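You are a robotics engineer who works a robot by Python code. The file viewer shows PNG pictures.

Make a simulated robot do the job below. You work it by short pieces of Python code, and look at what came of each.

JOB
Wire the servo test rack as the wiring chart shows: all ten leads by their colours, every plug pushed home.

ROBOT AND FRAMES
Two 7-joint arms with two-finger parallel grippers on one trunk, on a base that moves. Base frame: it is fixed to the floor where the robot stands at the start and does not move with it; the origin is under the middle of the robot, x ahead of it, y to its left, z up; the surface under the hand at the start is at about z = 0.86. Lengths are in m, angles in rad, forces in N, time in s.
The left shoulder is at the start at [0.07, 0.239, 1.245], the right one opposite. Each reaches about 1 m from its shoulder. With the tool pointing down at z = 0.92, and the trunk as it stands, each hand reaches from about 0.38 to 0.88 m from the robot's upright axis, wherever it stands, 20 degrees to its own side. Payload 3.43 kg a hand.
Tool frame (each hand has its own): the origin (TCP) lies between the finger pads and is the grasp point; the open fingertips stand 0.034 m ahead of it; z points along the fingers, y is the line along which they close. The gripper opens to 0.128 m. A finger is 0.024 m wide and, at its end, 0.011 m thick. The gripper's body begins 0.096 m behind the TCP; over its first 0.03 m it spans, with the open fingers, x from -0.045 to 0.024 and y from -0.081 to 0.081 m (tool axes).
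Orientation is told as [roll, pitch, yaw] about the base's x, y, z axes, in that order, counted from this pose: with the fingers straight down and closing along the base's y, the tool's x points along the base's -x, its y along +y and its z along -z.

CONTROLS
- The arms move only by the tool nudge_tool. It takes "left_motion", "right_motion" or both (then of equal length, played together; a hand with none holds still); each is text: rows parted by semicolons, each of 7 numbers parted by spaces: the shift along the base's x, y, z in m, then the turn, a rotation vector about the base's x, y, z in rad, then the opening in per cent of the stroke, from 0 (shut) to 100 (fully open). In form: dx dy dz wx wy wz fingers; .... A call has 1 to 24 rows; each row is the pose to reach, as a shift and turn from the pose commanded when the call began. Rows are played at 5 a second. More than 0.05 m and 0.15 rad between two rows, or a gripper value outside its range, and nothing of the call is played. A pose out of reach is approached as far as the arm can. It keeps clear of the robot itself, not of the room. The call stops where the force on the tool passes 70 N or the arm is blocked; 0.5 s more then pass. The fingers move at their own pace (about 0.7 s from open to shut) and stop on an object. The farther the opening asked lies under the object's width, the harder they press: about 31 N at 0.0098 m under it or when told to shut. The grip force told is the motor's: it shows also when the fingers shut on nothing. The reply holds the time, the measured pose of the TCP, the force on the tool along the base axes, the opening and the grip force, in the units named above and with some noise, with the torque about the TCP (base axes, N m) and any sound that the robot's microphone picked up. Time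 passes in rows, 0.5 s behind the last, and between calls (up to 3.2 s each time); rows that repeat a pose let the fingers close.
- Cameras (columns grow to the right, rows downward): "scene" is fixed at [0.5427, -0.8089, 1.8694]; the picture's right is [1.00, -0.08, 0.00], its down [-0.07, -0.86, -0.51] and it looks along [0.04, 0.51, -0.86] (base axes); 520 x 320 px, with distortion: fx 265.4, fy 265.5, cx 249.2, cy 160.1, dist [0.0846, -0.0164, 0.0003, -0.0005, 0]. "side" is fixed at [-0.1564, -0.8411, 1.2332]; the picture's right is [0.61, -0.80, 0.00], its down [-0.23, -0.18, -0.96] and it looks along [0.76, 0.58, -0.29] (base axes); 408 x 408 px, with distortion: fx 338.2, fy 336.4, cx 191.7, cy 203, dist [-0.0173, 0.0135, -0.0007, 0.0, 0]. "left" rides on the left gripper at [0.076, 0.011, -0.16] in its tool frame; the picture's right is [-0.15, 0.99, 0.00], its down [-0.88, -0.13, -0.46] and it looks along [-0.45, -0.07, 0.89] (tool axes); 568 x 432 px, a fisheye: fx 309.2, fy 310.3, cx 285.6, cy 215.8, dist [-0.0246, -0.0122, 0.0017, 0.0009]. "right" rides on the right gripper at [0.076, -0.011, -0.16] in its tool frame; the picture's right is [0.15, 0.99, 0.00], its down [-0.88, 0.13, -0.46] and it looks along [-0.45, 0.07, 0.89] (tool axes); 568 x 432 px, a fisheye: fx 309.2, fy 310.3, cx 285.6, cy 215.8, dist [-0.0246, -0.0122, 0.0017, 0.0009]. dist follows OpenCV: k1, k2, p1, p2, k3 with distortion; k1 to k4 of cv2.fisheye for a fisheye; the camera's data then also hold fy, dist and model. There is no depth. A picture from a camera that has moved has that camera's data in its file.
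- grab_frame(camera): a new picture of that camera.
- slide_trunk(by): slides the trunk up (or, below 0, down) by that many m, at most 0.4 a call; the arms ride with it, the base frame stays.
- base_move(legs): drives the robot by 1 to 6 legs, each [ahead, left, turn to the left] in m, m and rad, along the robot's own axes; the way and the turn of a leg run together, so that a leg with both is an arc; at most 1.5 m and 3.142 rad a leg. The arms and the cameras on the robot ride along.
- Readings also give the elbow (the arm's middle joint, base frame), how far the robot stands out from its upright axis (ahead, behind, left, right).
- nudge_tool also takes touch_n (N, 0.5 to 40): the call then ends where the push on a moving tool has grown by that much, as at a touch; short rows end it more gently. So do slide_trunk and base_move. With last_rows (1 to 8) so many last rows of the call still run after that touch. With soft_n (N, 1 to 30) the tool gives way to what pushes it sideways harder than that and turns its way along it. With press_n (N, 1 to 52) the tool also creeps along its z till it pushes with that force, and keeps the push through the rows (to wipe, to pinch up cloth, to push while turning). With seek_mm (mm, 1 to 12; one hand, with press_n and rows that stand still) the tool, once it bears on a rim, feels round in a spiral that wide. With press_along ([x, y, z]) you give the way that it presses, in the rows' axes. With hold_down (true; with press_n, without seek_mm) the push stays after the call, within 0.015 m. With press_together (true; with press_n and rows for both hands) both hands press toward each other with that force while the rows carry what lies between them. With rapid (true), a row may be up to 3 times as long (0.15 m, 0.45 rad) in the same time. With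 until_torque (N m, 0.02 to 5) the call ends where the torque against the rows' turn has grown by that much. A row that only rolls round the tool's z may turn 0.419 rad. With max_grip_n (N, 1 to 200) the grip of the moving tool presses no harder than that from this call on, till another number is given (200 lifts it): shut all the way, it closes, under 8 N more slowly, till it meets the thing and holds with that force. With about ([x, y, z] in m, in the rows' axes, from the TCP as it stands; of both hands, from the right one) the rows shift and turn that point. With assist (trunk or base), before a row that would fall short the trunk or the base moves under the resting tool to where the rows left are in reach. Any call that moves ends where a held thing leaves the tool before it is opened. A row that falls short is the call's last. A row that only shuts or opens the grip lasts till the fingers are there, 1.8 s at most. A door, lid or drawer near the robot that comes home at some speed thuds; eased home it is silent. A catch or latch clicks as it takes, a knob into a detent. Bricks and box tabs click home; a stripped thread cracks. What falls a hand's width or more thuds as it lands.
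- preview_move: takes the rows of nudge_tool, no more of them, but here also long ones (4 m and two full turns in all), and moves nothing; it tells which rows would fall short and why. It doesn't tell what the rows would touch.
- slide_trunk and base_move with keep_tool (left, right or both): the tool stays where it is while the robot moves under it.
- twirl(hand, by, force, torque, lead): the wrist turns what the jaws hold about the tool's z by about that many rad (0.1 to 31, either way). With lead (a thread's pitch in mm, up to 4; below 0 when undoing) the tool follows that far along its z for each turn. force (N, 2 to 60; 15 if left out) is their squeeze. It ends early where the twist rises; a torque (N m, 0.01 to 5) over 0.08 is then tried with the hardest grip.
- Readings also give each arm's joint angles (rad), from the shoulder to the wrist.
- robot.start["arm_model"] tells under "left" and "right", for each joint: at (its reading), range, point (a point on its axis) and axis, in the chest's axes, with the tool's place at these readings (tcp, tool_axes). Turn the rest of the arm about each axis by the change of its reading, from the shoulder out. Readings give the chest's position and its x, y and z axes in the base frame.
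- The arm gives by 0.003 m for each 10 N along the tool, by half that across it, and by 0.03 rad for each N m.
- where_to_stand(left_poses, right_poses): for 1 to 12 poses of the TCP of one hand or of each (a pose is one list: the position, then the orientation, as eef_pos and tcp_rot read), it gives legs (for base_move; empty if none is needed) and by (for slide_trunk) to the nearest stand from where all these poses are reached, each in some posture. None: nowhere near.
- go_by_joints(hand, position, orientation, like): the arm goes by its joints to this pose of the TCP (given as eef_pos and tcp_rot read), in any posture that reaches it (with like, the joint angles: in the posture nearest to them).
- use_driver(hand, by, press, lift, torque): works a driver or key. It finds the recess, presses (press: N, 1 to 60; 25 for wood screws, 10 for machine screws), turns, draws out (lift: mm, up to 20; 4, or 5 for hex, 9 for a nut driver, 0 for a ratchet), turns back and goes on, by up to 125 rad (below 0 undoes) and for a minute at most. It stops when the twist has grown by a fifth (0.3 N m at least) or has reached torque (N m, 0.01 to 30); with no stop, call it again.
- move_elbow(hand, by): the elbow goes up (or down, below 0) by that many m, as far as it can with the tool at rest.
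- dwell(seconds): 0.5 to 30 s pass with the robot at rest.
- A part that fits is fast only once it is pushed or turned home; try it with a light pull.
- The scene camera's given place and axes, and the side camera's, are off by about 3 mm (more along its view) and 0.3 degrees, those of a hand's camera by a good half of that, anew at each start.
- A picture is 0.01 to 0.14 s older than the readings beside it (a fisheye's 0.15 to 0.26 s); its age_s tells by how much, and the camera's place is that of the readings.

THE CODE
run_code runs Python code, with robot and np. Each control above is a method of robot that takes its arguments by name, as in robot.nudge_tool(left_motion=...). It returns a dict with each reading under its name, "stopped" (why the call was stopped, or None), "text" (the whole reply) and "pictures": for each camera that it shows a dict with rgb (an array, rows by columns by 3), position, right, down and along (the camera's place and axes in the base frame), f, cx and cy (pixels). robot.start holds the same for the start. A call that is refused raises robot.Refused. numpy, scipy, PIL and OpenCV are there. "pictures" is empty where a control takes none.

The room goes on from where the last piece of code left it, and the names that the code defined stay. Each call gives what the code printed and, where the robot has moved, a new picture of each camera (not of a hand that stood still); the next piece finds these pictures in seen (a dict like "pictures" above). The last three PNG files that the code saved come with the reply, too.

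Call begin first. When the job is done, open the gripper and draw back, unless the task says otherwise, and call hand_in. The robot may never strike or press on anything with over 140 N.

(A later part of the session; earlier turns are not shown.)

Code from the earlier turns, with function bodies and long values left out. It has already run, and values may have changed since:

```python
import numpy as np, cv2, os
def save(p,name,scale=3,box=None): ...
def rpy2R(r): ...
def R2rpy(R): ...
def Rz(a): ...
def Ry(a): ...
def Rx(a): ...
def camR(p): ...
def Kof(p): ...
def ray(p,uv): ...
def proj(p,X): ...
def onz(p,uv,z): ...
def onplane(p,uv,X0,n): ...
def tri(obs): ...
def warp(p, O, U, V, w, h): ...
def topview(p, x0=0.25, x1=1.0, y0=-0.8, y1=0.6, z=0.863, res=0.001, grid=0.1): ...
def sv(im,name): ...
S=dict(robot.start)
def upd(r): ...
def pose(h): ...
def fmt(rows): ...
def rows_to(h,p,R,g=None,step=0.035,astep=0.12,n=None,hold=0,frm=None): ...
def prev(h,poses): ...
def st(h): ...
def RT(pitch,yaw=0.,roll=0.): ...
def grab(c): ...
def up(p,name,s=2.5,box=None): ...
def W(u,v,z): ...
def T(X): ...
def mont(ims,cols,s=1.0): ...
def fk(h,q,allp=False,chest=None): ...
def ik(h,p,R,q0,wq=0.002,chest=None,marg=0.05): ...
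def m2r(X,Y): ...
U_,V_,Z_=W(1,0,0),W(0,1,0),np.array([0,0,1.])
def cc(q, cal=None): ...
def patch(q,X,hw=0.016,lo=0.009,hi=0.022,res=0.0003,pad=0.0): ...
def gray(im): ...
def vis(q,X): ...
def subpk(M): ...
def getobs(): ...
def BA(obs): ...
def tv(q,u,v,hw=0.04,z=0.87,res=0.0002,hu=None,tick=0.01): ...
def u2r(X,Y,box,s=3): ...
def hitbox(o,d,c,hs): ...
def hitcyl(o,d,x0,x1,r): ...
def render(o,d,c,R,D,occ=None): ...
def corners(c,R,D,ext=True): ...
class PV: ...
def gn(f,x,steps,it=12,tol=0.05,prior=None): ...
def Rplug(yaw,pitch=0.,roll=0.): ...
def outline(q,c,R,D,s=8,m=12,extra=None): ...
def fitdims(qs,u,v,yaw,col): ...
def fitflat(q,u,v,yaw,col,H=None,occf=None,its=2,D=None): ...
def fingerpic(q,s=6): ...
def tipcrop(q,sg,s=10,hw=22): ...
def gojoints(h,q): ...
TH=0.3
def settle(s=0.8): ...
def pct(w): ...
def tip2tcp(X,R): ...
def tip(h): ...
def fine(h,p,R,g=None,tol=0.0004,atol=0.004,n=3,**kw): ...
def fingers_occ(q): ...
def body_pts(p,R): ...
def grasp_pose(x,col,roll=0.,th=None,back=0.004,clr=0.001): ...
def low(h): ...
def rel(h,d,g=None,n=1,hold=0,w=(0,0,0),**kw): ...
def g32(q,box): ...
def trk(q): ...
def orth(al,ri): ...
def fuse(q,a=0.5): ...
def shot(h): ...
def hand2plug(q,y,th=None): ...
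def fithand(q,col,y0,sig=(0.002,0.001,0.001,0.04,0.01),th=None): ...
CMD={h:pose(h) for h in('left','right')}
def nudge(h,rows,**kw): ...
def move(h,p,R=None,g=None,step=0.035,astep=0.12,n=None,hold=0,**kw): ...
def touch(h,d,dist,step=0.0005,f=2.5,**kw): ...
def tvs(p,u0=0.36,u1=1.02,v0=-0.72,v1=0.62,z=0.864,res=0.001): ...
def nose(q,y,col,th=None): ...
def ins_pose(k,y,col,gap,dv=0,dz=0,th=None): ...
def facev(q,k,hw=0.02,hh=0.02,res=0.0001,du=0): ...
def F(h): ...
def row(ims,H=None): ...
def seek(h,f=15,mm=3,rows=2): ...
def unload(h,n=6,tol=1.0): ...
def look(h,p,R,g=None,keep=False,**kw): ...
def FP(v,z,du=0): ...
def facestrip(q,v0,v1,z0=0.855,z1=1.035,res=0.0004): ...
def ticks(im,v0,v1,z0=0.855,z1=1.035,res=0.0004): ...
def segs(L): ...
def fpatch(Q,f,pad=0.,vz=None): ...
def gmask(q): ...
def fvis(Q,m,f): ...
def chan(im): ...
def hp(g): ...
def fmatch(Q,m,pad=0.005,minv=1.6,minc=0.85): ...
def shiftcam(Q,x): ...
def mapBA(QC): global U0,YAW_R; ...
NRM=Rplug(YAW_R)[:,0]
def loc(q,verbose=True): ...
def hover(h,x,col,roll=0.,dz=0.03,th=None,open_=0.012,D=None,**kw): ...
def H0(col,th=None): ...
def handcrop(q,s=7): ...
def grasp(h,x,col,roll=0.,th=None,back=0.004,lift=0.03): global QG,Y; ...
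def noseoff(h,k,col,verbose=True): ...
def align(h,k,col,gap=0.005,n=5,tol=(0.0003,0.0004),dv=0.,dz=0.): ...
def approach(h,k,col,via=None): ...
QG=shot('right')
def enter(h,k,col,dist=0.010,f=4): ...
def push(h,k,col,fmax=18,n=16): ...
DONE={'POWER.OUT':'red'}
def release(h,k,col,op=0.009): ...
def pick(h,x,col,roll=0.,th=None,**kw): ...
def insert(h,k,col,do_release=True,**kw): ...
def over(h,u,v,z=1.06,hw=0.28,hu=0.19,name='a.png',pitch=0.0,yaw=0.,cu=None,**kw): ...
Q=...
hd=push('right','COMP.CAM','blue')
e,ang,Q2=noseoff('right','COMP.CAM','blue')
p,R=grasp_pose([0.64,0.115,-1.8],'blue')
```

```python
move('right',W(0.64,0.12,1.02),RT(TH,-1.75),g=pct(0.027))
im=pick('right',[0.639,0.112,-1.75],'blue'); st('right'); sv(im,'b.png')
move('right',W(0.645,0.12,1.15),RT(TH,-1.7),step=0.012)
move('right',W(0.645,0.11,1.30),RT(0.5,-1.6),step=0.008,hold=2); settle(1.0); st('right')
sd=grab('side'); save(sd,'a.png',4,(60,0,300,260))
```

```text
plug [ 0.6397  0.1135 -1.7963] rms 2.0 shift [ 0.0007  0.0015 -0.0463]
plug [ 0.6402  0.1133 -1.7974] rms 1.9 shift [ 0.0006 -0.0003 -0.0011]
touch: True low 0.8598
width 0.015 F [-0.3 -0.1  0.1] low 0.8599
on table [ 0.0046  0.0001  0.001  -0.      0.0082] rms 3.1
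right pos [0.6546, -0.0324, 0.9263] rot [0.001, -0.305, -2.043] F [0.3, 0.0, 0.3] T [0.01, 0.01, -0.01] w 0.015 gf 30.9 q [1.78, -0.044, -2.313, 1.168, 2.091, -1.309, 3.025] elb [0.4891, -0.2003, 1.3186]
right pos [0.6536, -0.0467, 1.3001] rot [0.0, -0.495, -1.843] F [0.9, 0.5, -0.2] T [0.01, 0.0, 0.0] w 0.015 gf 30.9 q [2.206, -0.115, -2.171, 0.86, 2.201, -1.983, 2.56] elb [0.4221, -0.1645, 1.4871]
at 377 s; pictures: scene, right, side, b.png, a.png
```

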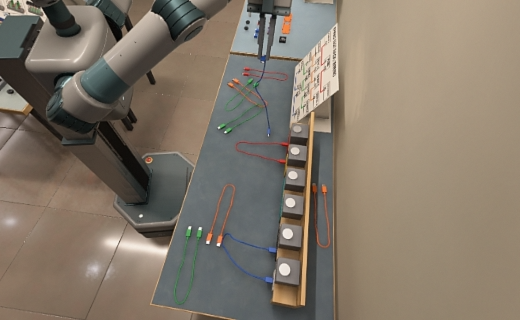

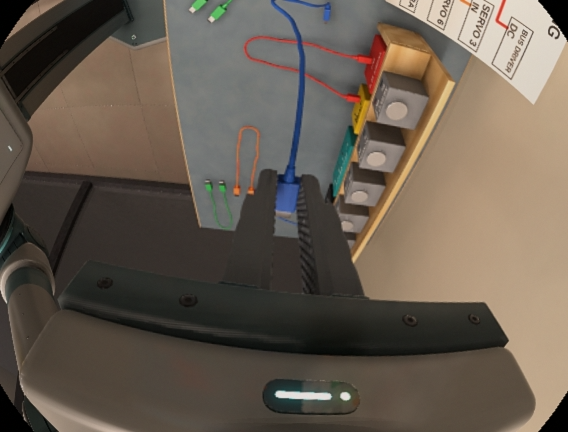

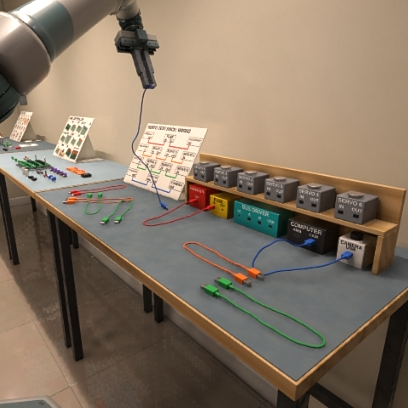

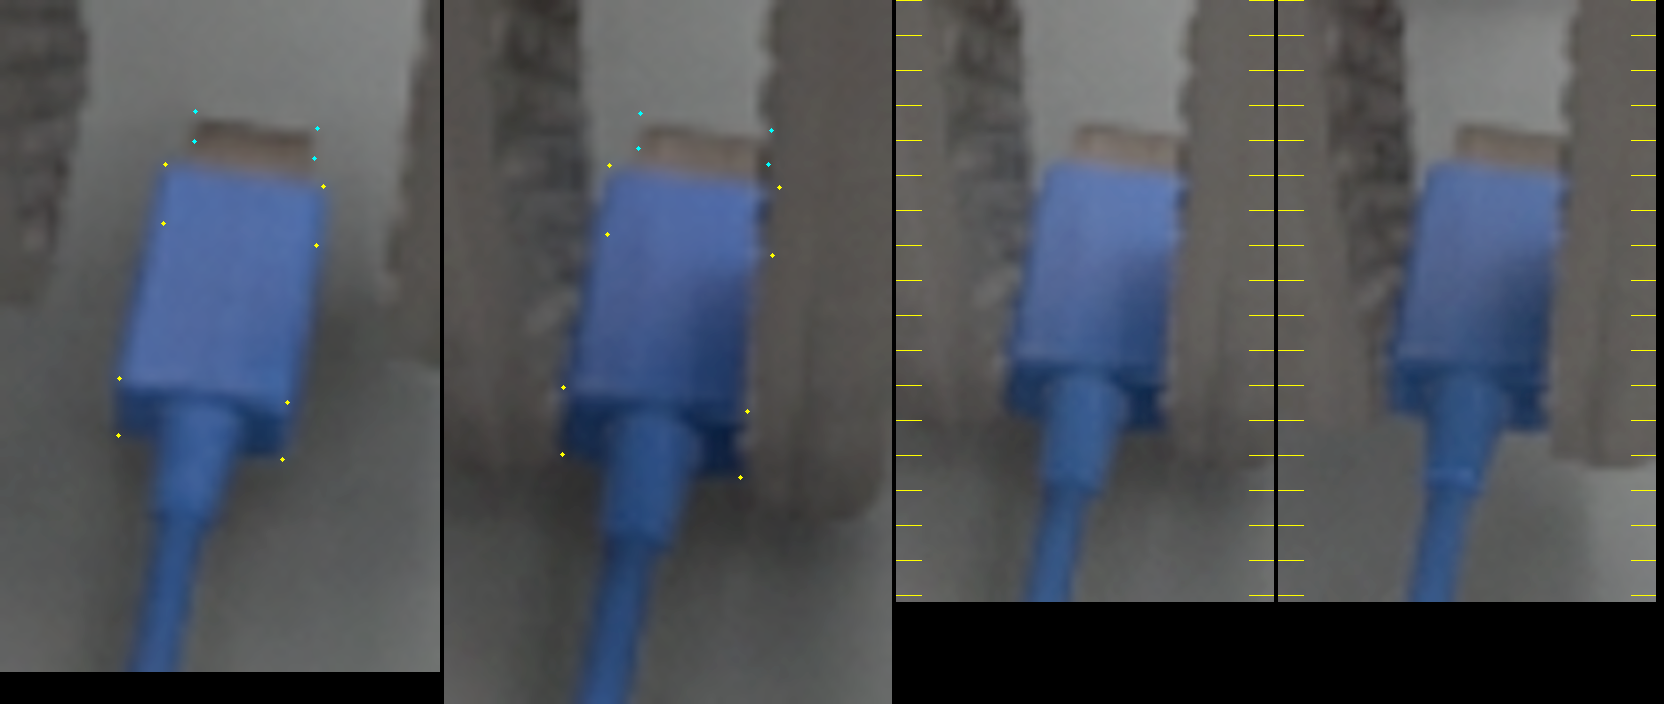

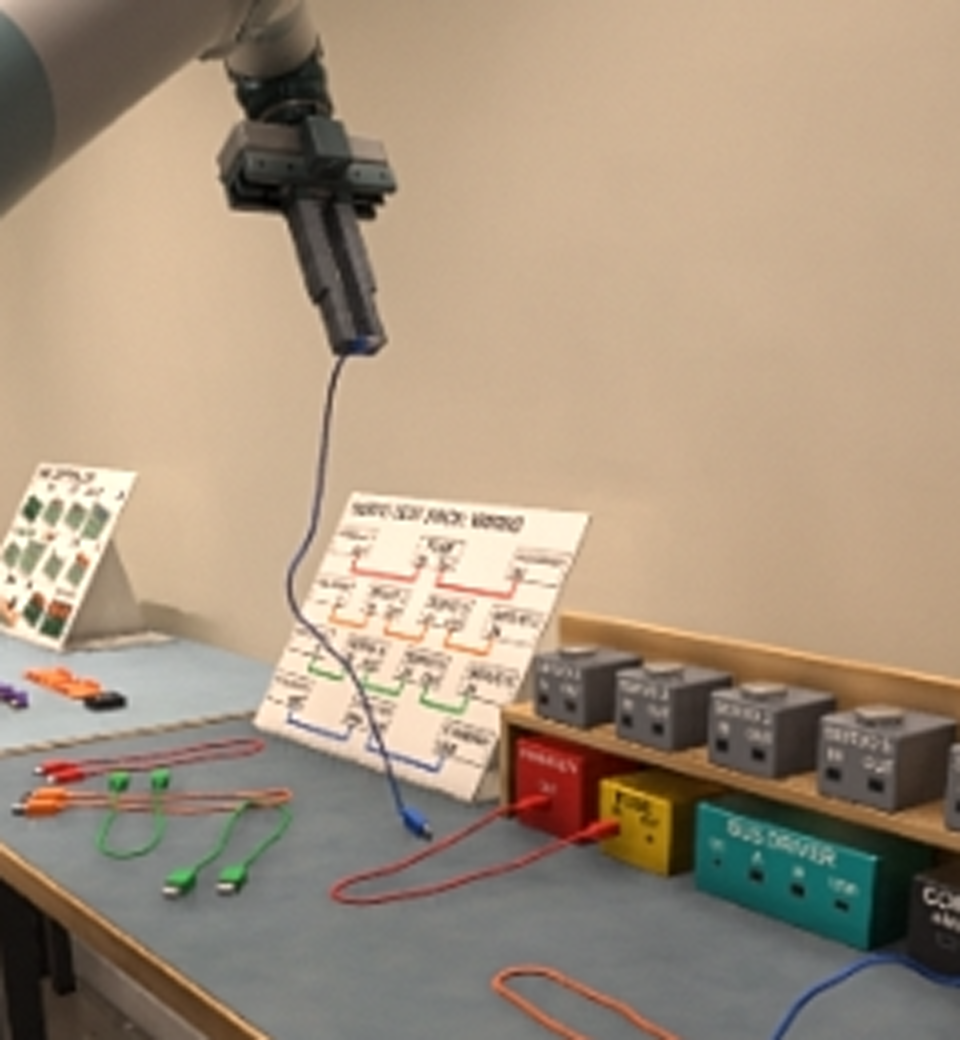

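```python
def trunk(by,**kw):
    r=upd(robot.slide_trunk(by=by,**kw))
    if r['stopped']: print('STOPPED',r['stopped'])
    for h in CMD: CMD[h]=pose(h)
    return r
trunk(0.05); settle(1.0); trunk(0.07); settle(1.0); st('right'); print(S['trunk travel left (down, up)'])
sd1=grab('side')
z=CMD['right'][0][2]
move('right',W(0.65,-0.20,z),RT(0.5,-0.1),step=0.008,astep=0.04,hold=2); settle(1.5); st('right')
sd=grab('side'); sc=grab('scene')
sv(row([cv2.resize(s['rgb'][0:300,60:320],None,fx=3.3,fy=3.3,interpolation=cv2.INTER_CUBIC) for s in(sd1,sd)]),'a.png')
```

```text
right pos [0.6543, -0.0484, 1.4205] rot [0.0, -0.494, -1.844] F [-0.2, -1.0, -0.7] T [-0.02, -0.02, 0.0] w 0.015 gf 31.1 q [2.213, -0.12, -2.192, 0.859, 2.22, -1.977, 2.552] elb [0.4179, -0.1629, 1.6074]
[-0.852, 0.088]
right pos [0.5821, -0.3502, 1.4216] rot [-0.002, -0.499, -0.342] F [0.3, 0.1, -0.6] T [-0.02, 0.01, 0.01] w 0.015 gf 31.0 q [2.508, 0.927, -2.07, 1.976, 1.682, -1.492, 1.274] elb [0.2476, -0.5646, 1.5884]
at 395 s; pictures: scene, right, left, side, a.png
```

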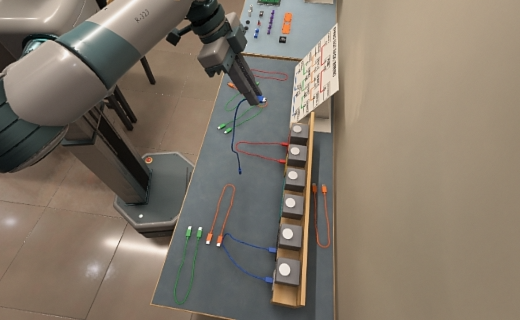

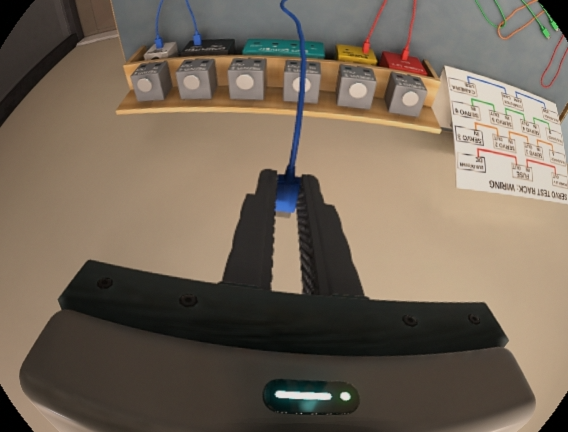

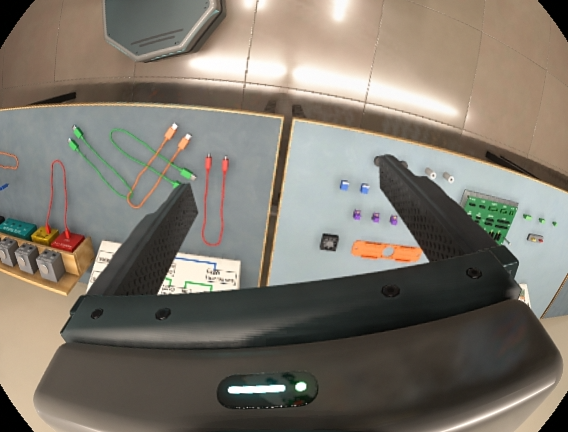

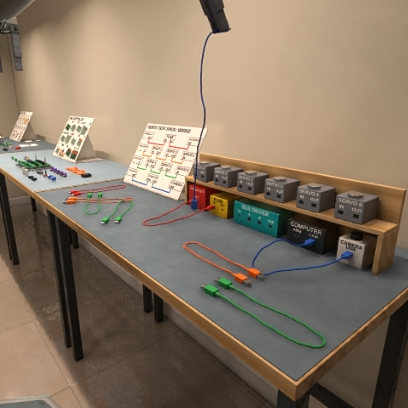

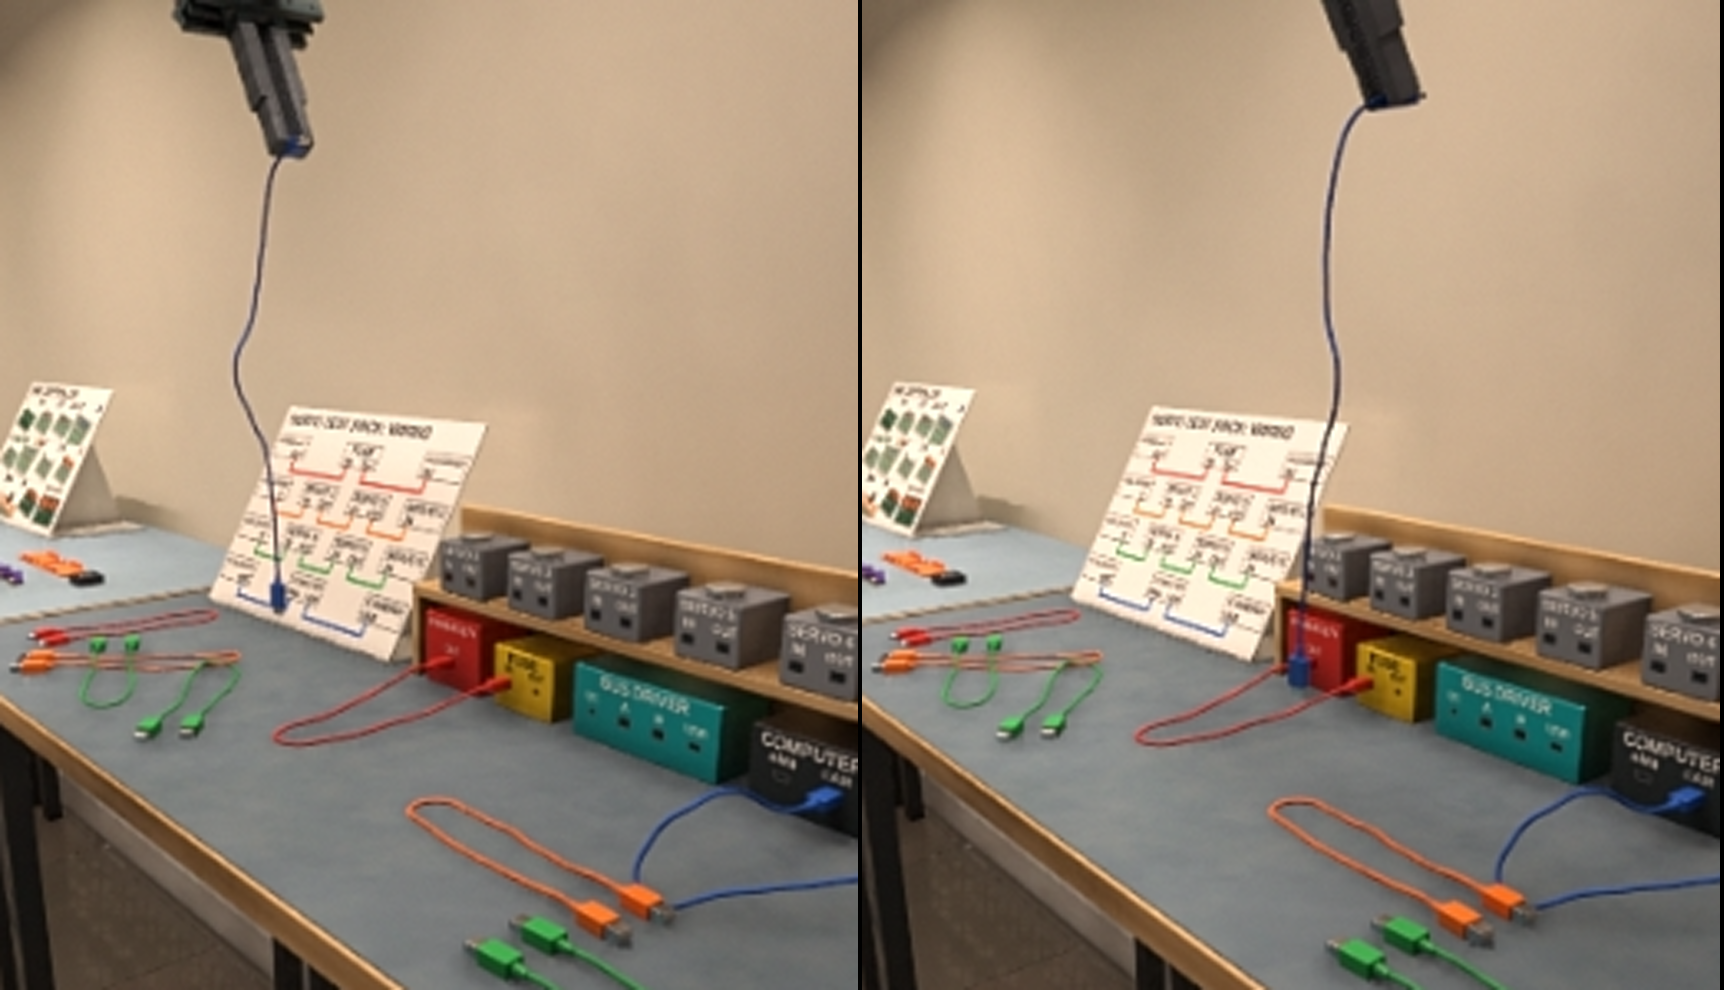

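```python
X,e=tri([(sd,(192.4,203.6)),(sc,(240.5,172))]); print(T(X),e)
move('right',W(0.70,-0.17,z),RT(0.5,0.0),step=0.006,hold=2); settle(1.5)
dz=X[2]-0.022-0.86; print(dz)
trunk(-dz); settle(0.5)
p=T(CMD['right'][0])
move('right',W(p[0]-0.06,p[1]-0.01,p[2]-0.06),RT(0.5,0.0),step=0.008,hold=2); settle(0.5)
sd1=grab('side')
trunk(-(0.12-dz)); p=T(CMD['right'][0])
move('right',W(0.64,-0.25,1.15),RT(0.3,0.0),step=0.01,hold=2); settle(0.8); st('right')
sd=grab('side'); q=shot('right')
sv(row([cv2.resize(s['rgb'][100:300,100:320],None,fx=4,fy=4,interpolation=cv2.INTER_CUBIC) for s in(sd1,sd)]),'b.png')
sv(tv(q,0.62,-0.22,0.25,z=0.866,res=0.0005,hu=0.18,tick=0.02),'a.png')
```

```text
[ 0.6039 -0.1747  0.9595] [0.005236799580505667, 0.005236799580505722]
0.07748677462691655
right pos [0.5617, -0.3959, 1.1502] rot [-0.003, -0.294, -0.239] F [-0.1, -0.2, -0.1] T [-0.01, 0.0, -0.02] w 0.015 gf 30.6 q [2.276, 1.112, -2.11, 2.047, 1.611, -1.4, 1.115] elb [0.2455, -0.6108, 1.3812]
at 413 s; pictures: scene, right, left, side, b.png, a.png
```

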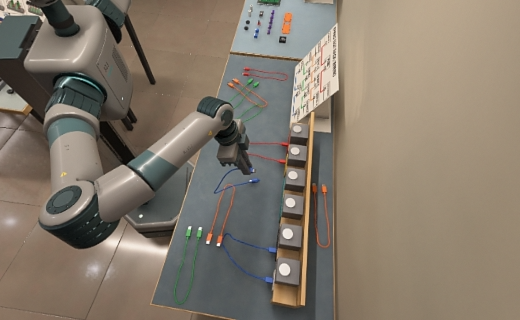

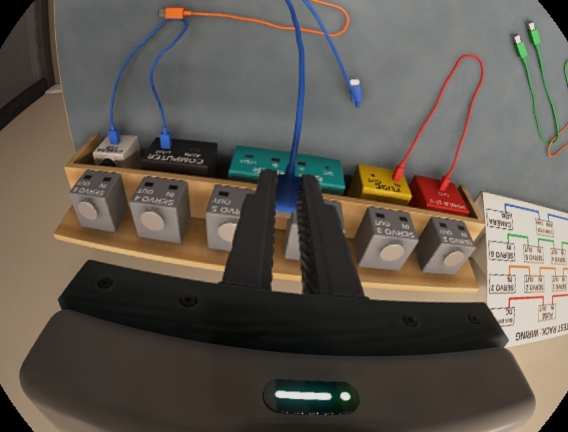

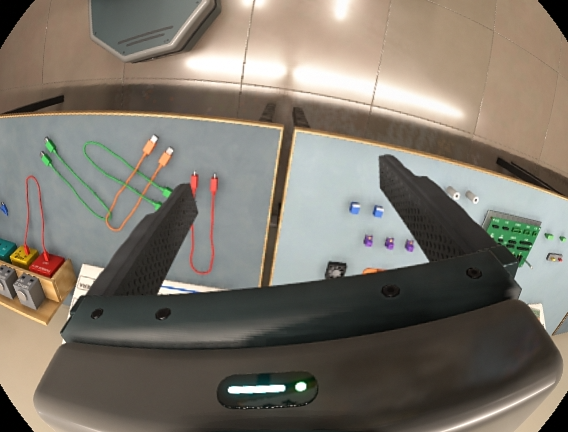

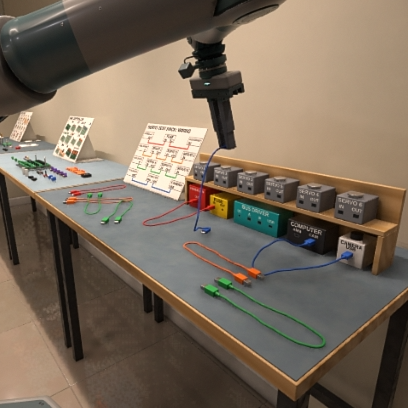

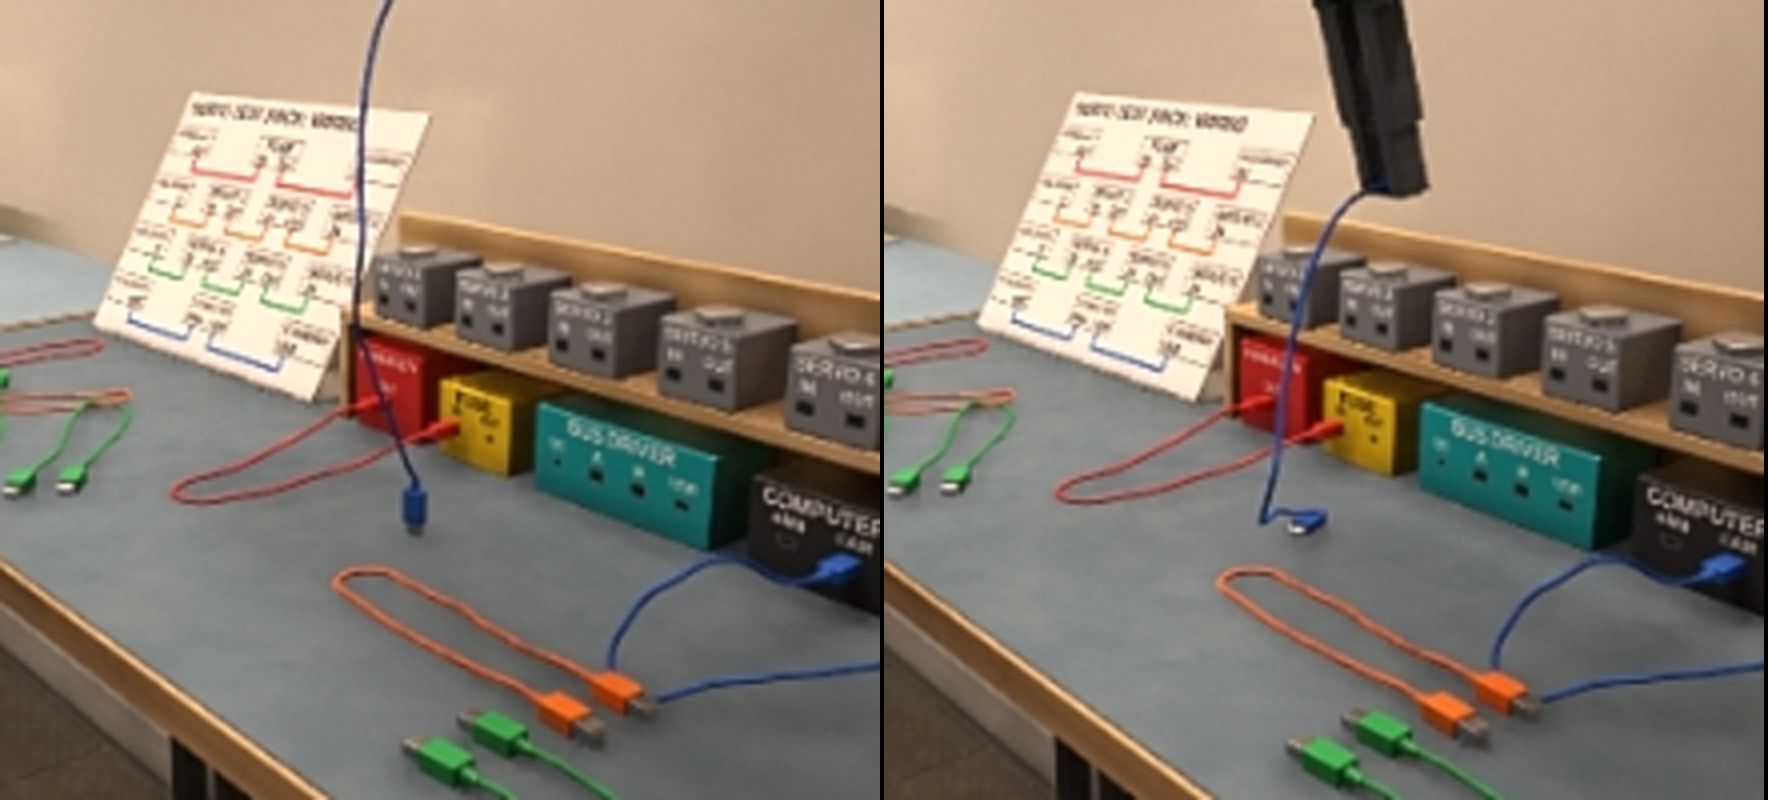

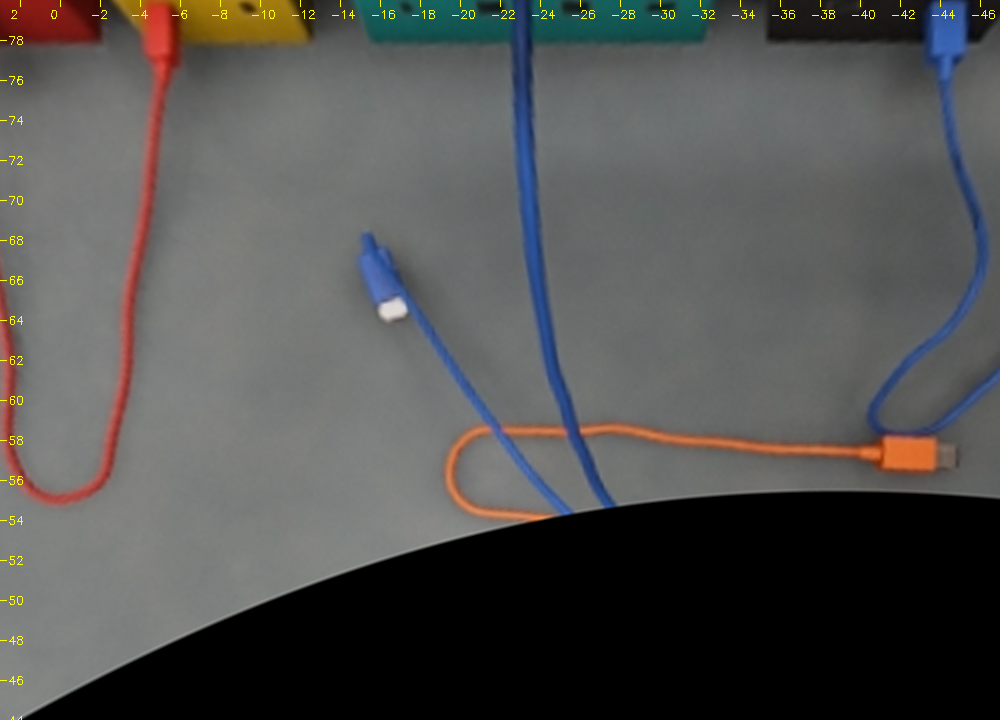

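```python
move('right',W(0.70,-0.36,1.17),RT(0.3,-0.3),step=0.01)
move('right',W(0.70,-0.50,1.18),RT(0.3,-0.6),step=0.008,hold=2); settle(0.8)
sd=grab('side'); q=shot('right')
sv(row([cv2.resize(sd['rgb'][100:300,130:350],None,fx=4,fy=4,interpolation=cv2.INTER_CUBIC),tv(q,0.66,-0.25,0.2,z=0.866,res=0.0005,hu=0.14,tick=0.02)]),'a.png')
```

```text
at 422 s; pictures: scene, right, side, a.png
```

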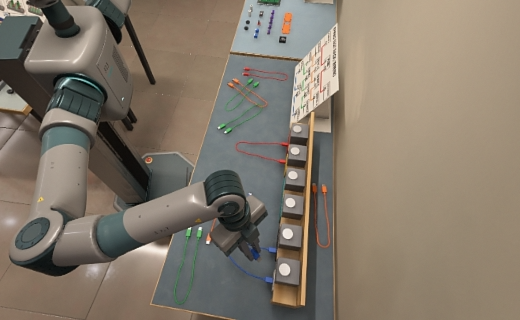

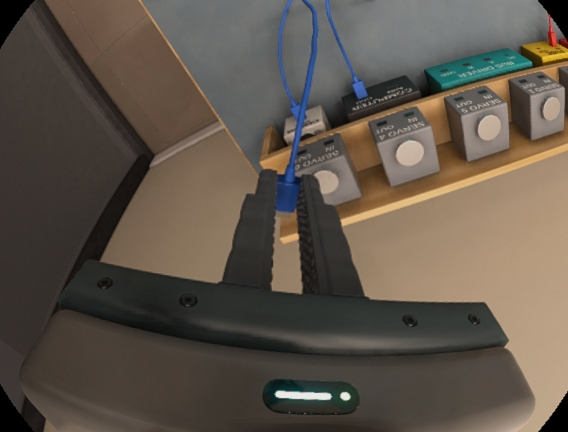

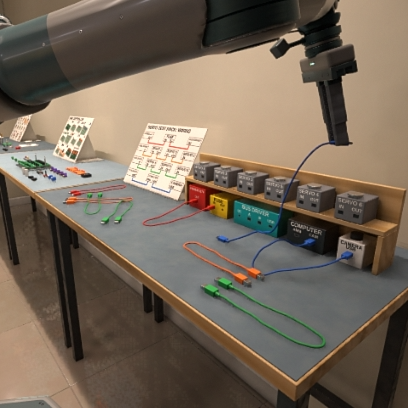

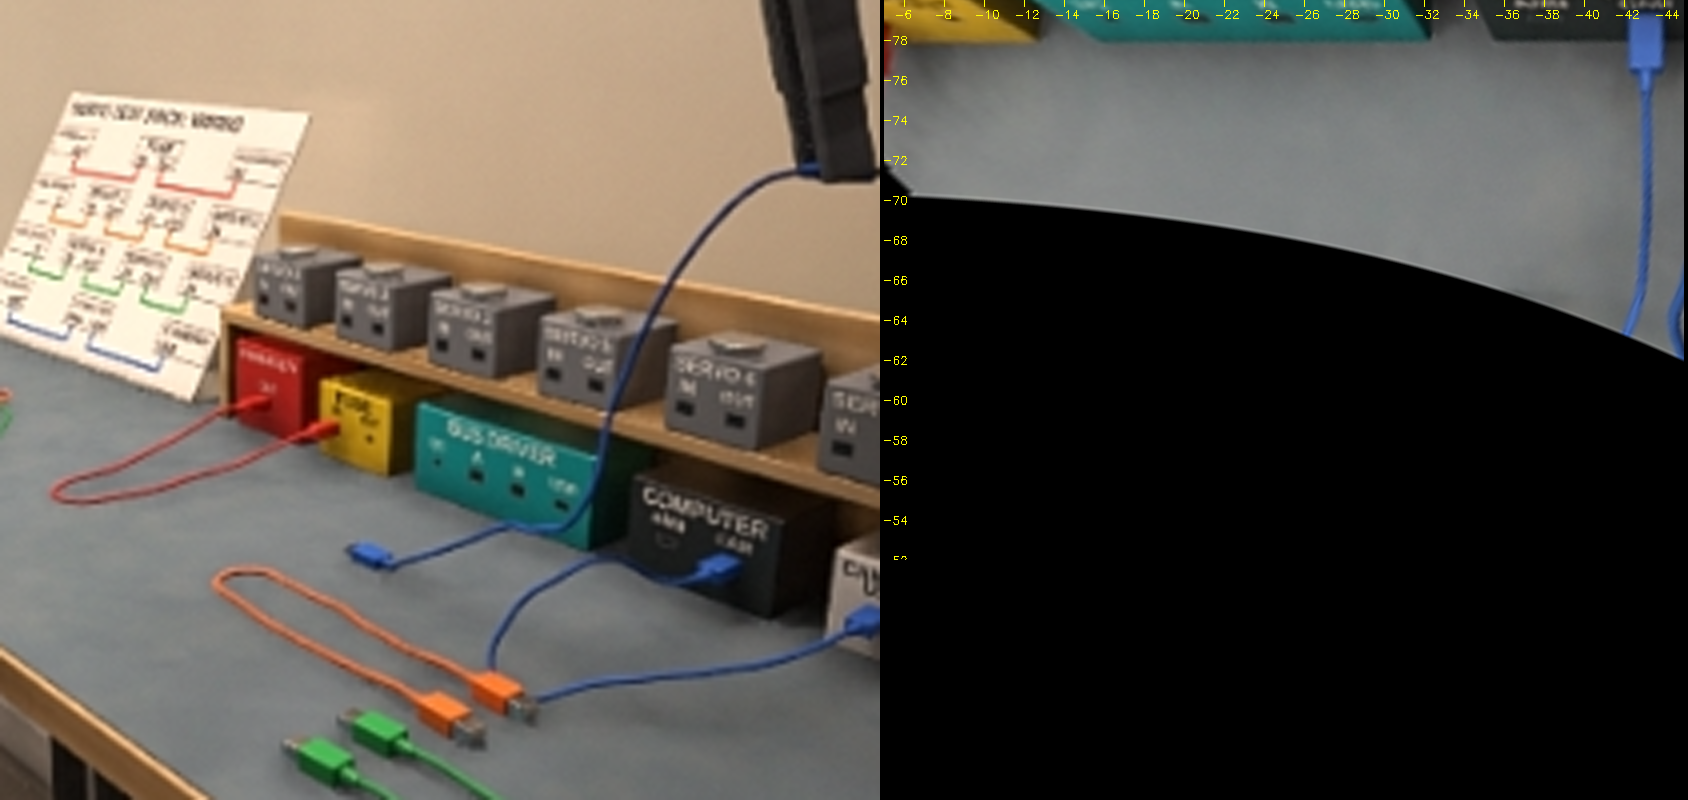

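```python
def enter(h,k,col,dist=0.010,f=4):
    r=touch(h,NRM,dist,step=0.0005 if dist<=0.012 else 0.0007,f=f); settle(0.5); print('enter stopped:',r['stopped'] is not None, r.get('heard'))
    e,ang,Q=noseoff(h,k,col)
    for i in range(5):
        if e[0]>0.003 or F(h)[0]<-6.5: break
        rel(h,0.0013*NRM,n=2,hold=3); e,ang,Q=noseoff(h,k,col,False); print('  nose',(e*1000).round(2),F(h))
    return e,ang,Q
move('right',W(0.68,-0.39,1.03),RT(0.3,-0.1),step=0.012)
approach('right','COMP.ARM','blue'); st('right')
sv(insert('right','COMP.ARM','blue',tol=(0.0004,0.0004)),'b.png')
if 'COMP.ARM' in DONE:
    rel('right',0.05*Z_-0.04*NRM,n=3)
    q=over('right',0.64,-0.3,z=1.08)
```

```text
right pos [0.6191, -0.5478, 0.919] rot [0.0, -0.303, -0.242] F [-0.7, -0.2, -0.1] T [-0.02, 0.0, 0.02] w 0.015 gf 30.9 q [1.775, 1.211, -2.122, 1.663, 1.386, -0.972, 0.771] elb [0.2434, -0.6314, 1.2669]
loc n=20 rms=0.10 tip shift mm [-0.5  0.   1.1] sd [0.07 0.06 0.08]
  nose mm [-12.63   0.05  -0.53] ang [ 0.001 -0.004  0.001] F [ 0.1  0.3 -0.2]
loc n=20 rms=0.10 tip shift mm [-1.   0.1  0.8] sd [0.06 0.06 0.06]
  nose mm [-4.83 -0.31  0.07] ang [ 0.001 -0.004  0.   ] F [ 0.1  0.  -0.1]
enter stopped: True None
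loc n=21 rms=0.10 tip shift mm [-0.6 -0.6  0.4] sd [0.06 0.05 0.05]
  nose mm [2.65 0.07 0.05] ang [ 0.001  0.005 -0.   ] F [-0.9 -0.8  0. ]
  nose [2.75 0.01 0.04] [-4.2  1.1  0.6]
  nose [ 3.53 -0.09  0.03] [-5.7  0.8  0.5]
  push 0 [4.7 0.1 0.2] [-7.1  1.8  1. ]
  push 1 [5.7 0.2 0.2] [-9.5  1.7  1.5]
  push 2 [ 5.9 -1.1 -1.7] [-10.7   2.3   1.8]
>> heard: snap
  push 3 [ 8.4  0.7 -0.5] [-8.3  2.   1.3]
  push 4 [ 9.2  0.1 -1. ] [-8.9  2.2  1.3]
  push 5 [ 9.2  0.1 -1.1] [-11.2   2.5   1.4]
  push 6 [ 9.4  0.1 -1.1] [-16.2   2.7   1.8]
loc n=22 rms=0.10 tip shift mm [-0.3 -0.3  0.4] sd [0.05 0.04 0.05]
  nose mm [ 9.45 -0.15 -0.13] ang [0.003 0.022 0.003] F [-16.2   2.7   1.8]
loc n=22 rms=0.11 tip shift mm [-0.3 -0.9  0.6] sd [0.05 0.05 0.05]
  nose mm [ 9.44 -0.16  0.  ] ang [0.002 0.004 0.001] F [-0.6  0.7  0.1]
  pull [2.1 0.6 0.4] gave 0.00 mm
  rest [-1.5  0.8  0.4]
  open 0.0239 [-0.3  0.   0.1]
at 459 s; pictures: scene, right, side, b.png, a.png
```

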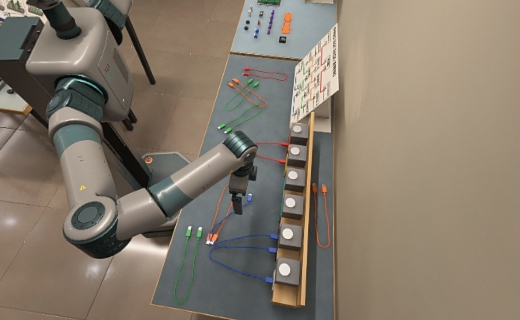

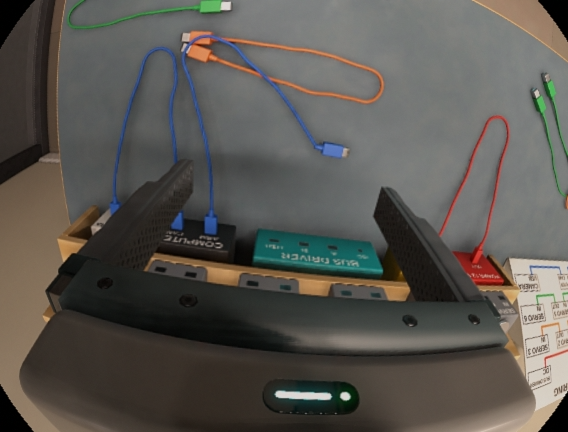

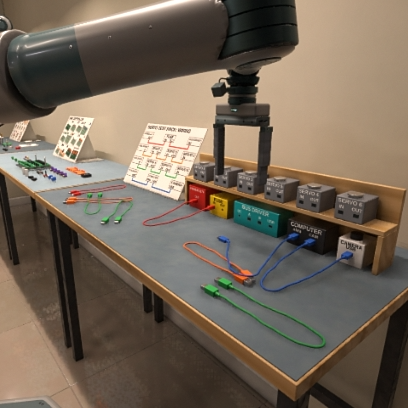

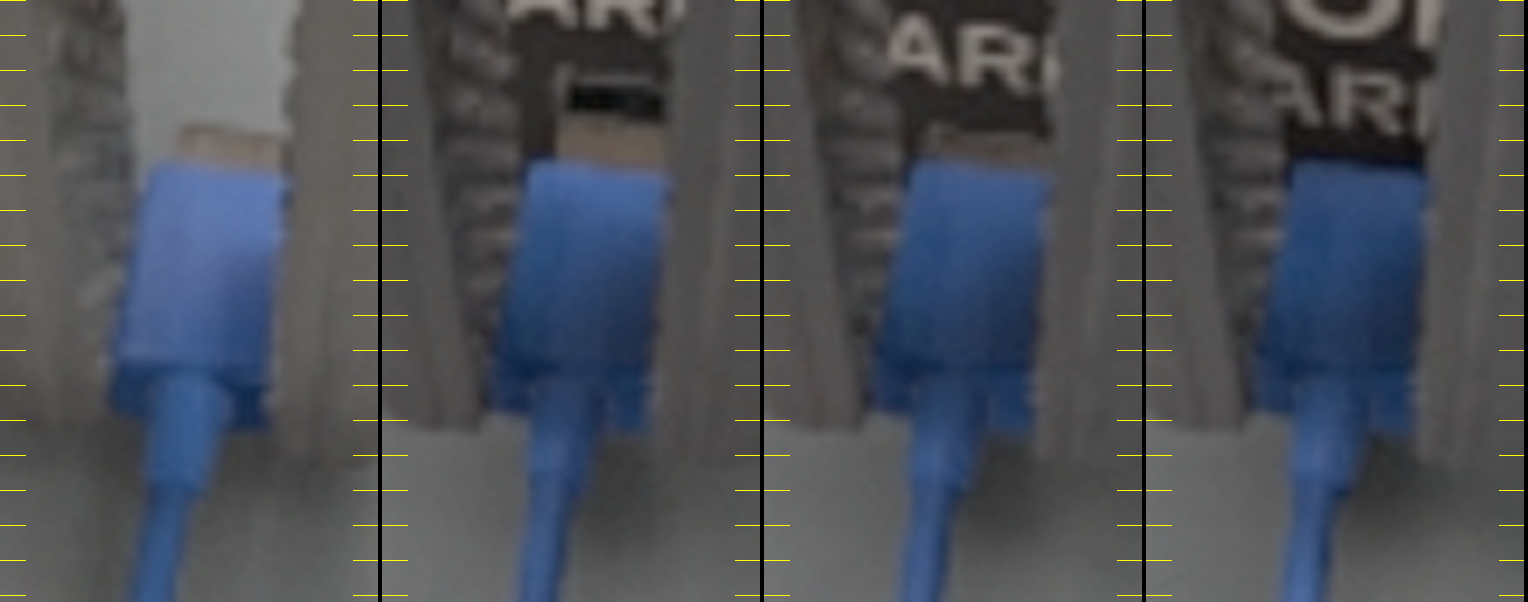

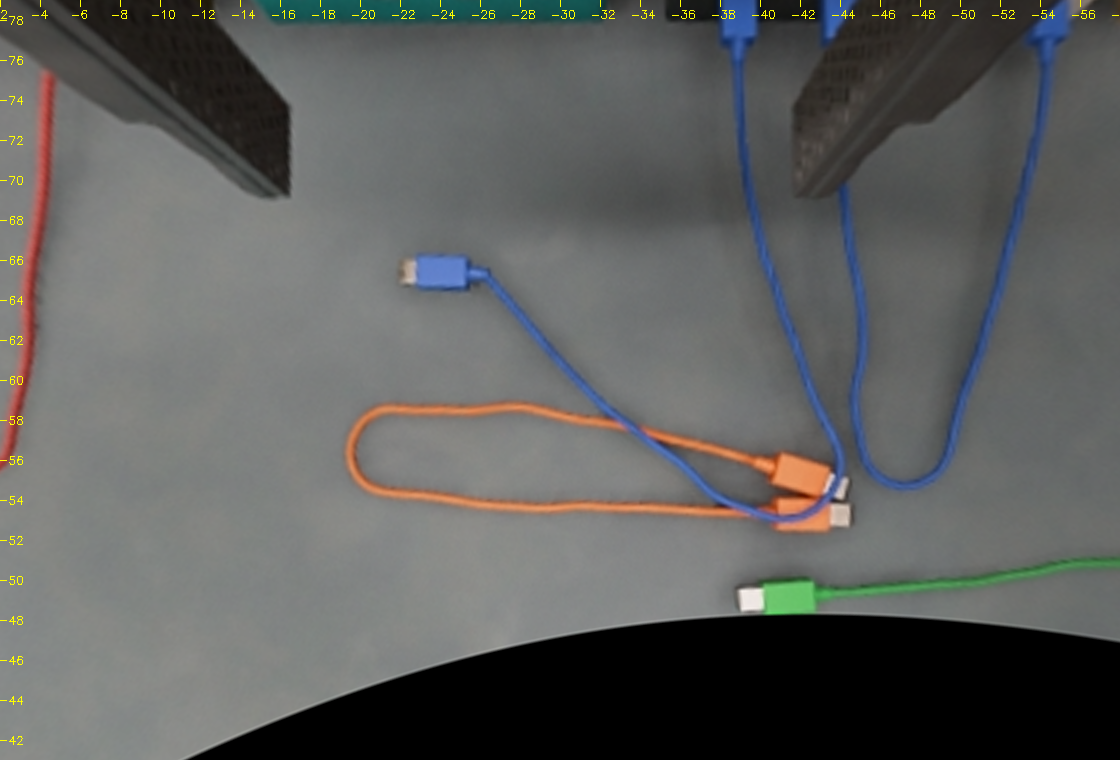

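```python
move('right',W(0.655,-0.25,1.0),RT(TH,1.55),g=pct(0.027))
im=pick('right',[0.654,-0.241,1.55],'blue')
move('right',W(0.68,-0.27,1.0),RT(TH,0.8),step=0.015)
move('right',W(0.71,-0.295,1.0),RT(TH,0.0),step=0.015)
approach('right','BUS.USB','blue'); settle(); q=shot('right')
sv(row([im,handcrop(q)]),'a.png')
```

```text
plug [ 0.6533 -0.24    1.5334] rms 4.0 shift [-0.0007  0.001  -0.0166]
plug [ 0.6537 -0.2401  1.5339] rms 3.8 shift [ 0.0004 -0.0001  0.0005]
touch: True low 0.8598
width 0.0149 F [-0.5 -0.  -0.3] low 0.8600
on table [ 0.0046 -0.0002  0.001  -0.     -0.0058] rms 4.4
at 483 s; pictures: scene, right, side, a.png
```

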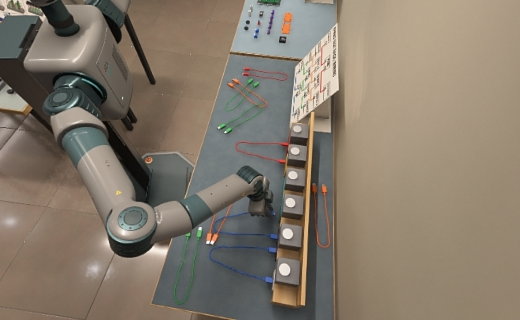

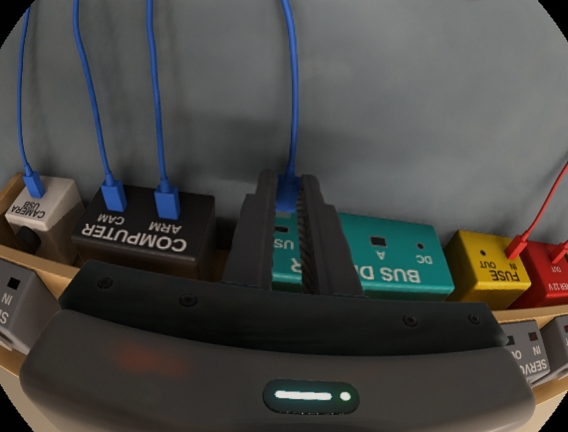

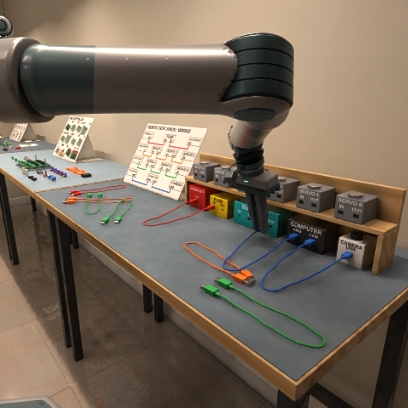

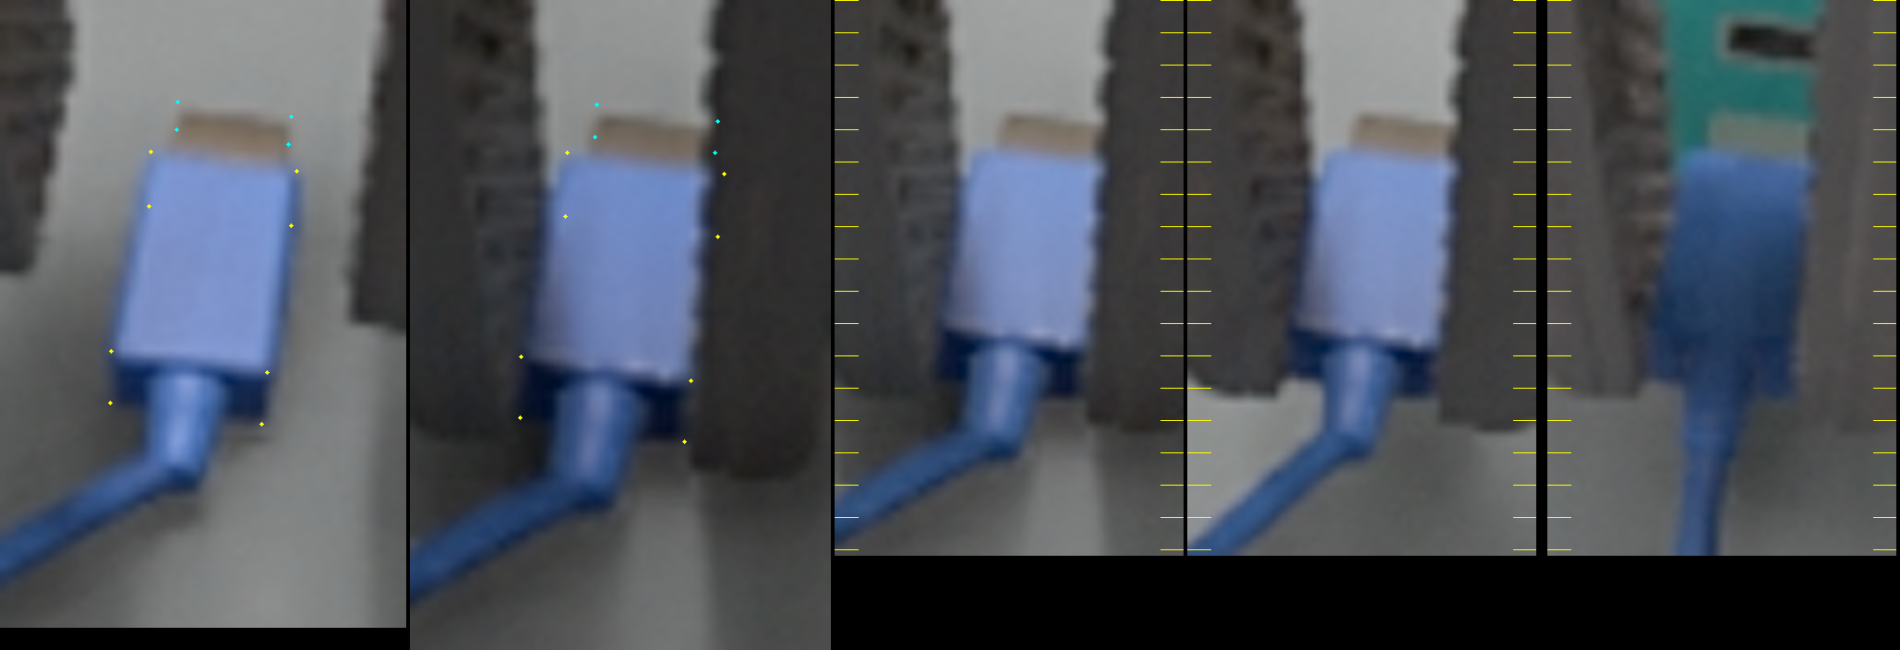

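```python
sv(insert('right','BUS.USB','blue',tol=(0.0004,0.0004)),'b.png')
if 'BUS.USB' in DONE:
    rel('right',0.05*Z_-0.04*NRM,n=3)
    q=over('right',0.60,-0.33,z=1.08)
```

```text
loc n=23 rms=0.08 tip shift mm [-0.6 -0.6  0.1] sd [0.05 0.05 0.05]
  nose mm [-13.32   0.15   0.1 ] ang [ 0.003 -0.002  0.004] F [ 0.3 -0.   0.3]
loc n=22 rms=0.08 tip shift mm [ 0.1 -0.2  0.6] sd [0.05 0.05 0.05]
  nose mm [-4.37  0.07  0.18] ang [ 0.003 -0.003  0.004] F [-0.2  0.2 -0.3]
enter stopped: True None
loc n=24 rms=0.10 tip shift mm [-0.4 -0.1 -0.5] sd [0.05 0.04 0.04]
  nose mm [2.6  0.24 0.1 ] ang [ 0.003 -0.002  0.003] F [-0.6 -0.6 -0.8]
  nose [2.61 0.23 0.09] [-2.8  1.  -0.1]
  nose [3.42 0.13 0.09] [-5.6  0.4  0.2]
  push 0 [4.  1.3 1. ] [-6.9  0.6  0.1]
  push 1 [ 4.  -0.8 -0. ] [-8.1  0.1  0.6]
  push 2 [7.8 1.  0.2] [-9.2  0.7  0.8]
>> heard: snap
  push 3 [9.2 0.6 0.6] [-8.5  0.6  0.5]
  push 4 [ 9.6  1.3 -0.8] [-8.8 -0.3  0.7]
  push 5 [ 9.7  1.4 -0.8] [-11.5  -0.6   1.4]
  push 6 [ 9.7  1.4 -0.8] [-16.3   0.    3.1]
loc n=24 rms=0.09 tip shift mm [-0.4 -0.8  0.3] sd [0.05 0.04 0.04]
  nose mm [ 9.37 -0.07 -0.02] ang [0.002 0.014 0.004] F [-16.3   0.    3.1]
loc n=23 rms=0.09 tip shift mm [-0.4 -0.9  0.7] sd [0.05 0.04 0.04]
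  nose mm [ 9.34 -0.08  0.1 ] ang [ 0.002 -0.003  0.003] F [ 0.2 -0.3 -0.1]
  pull [ 2.5 -0.8 -0.4] gave 0.00 mm
  rest [-1.9  1.4  0.2]
  open 0.0239 [-0.4  0.3  0.2]
at 512 s; pictures: scene, right, side, b.png, a.png
```

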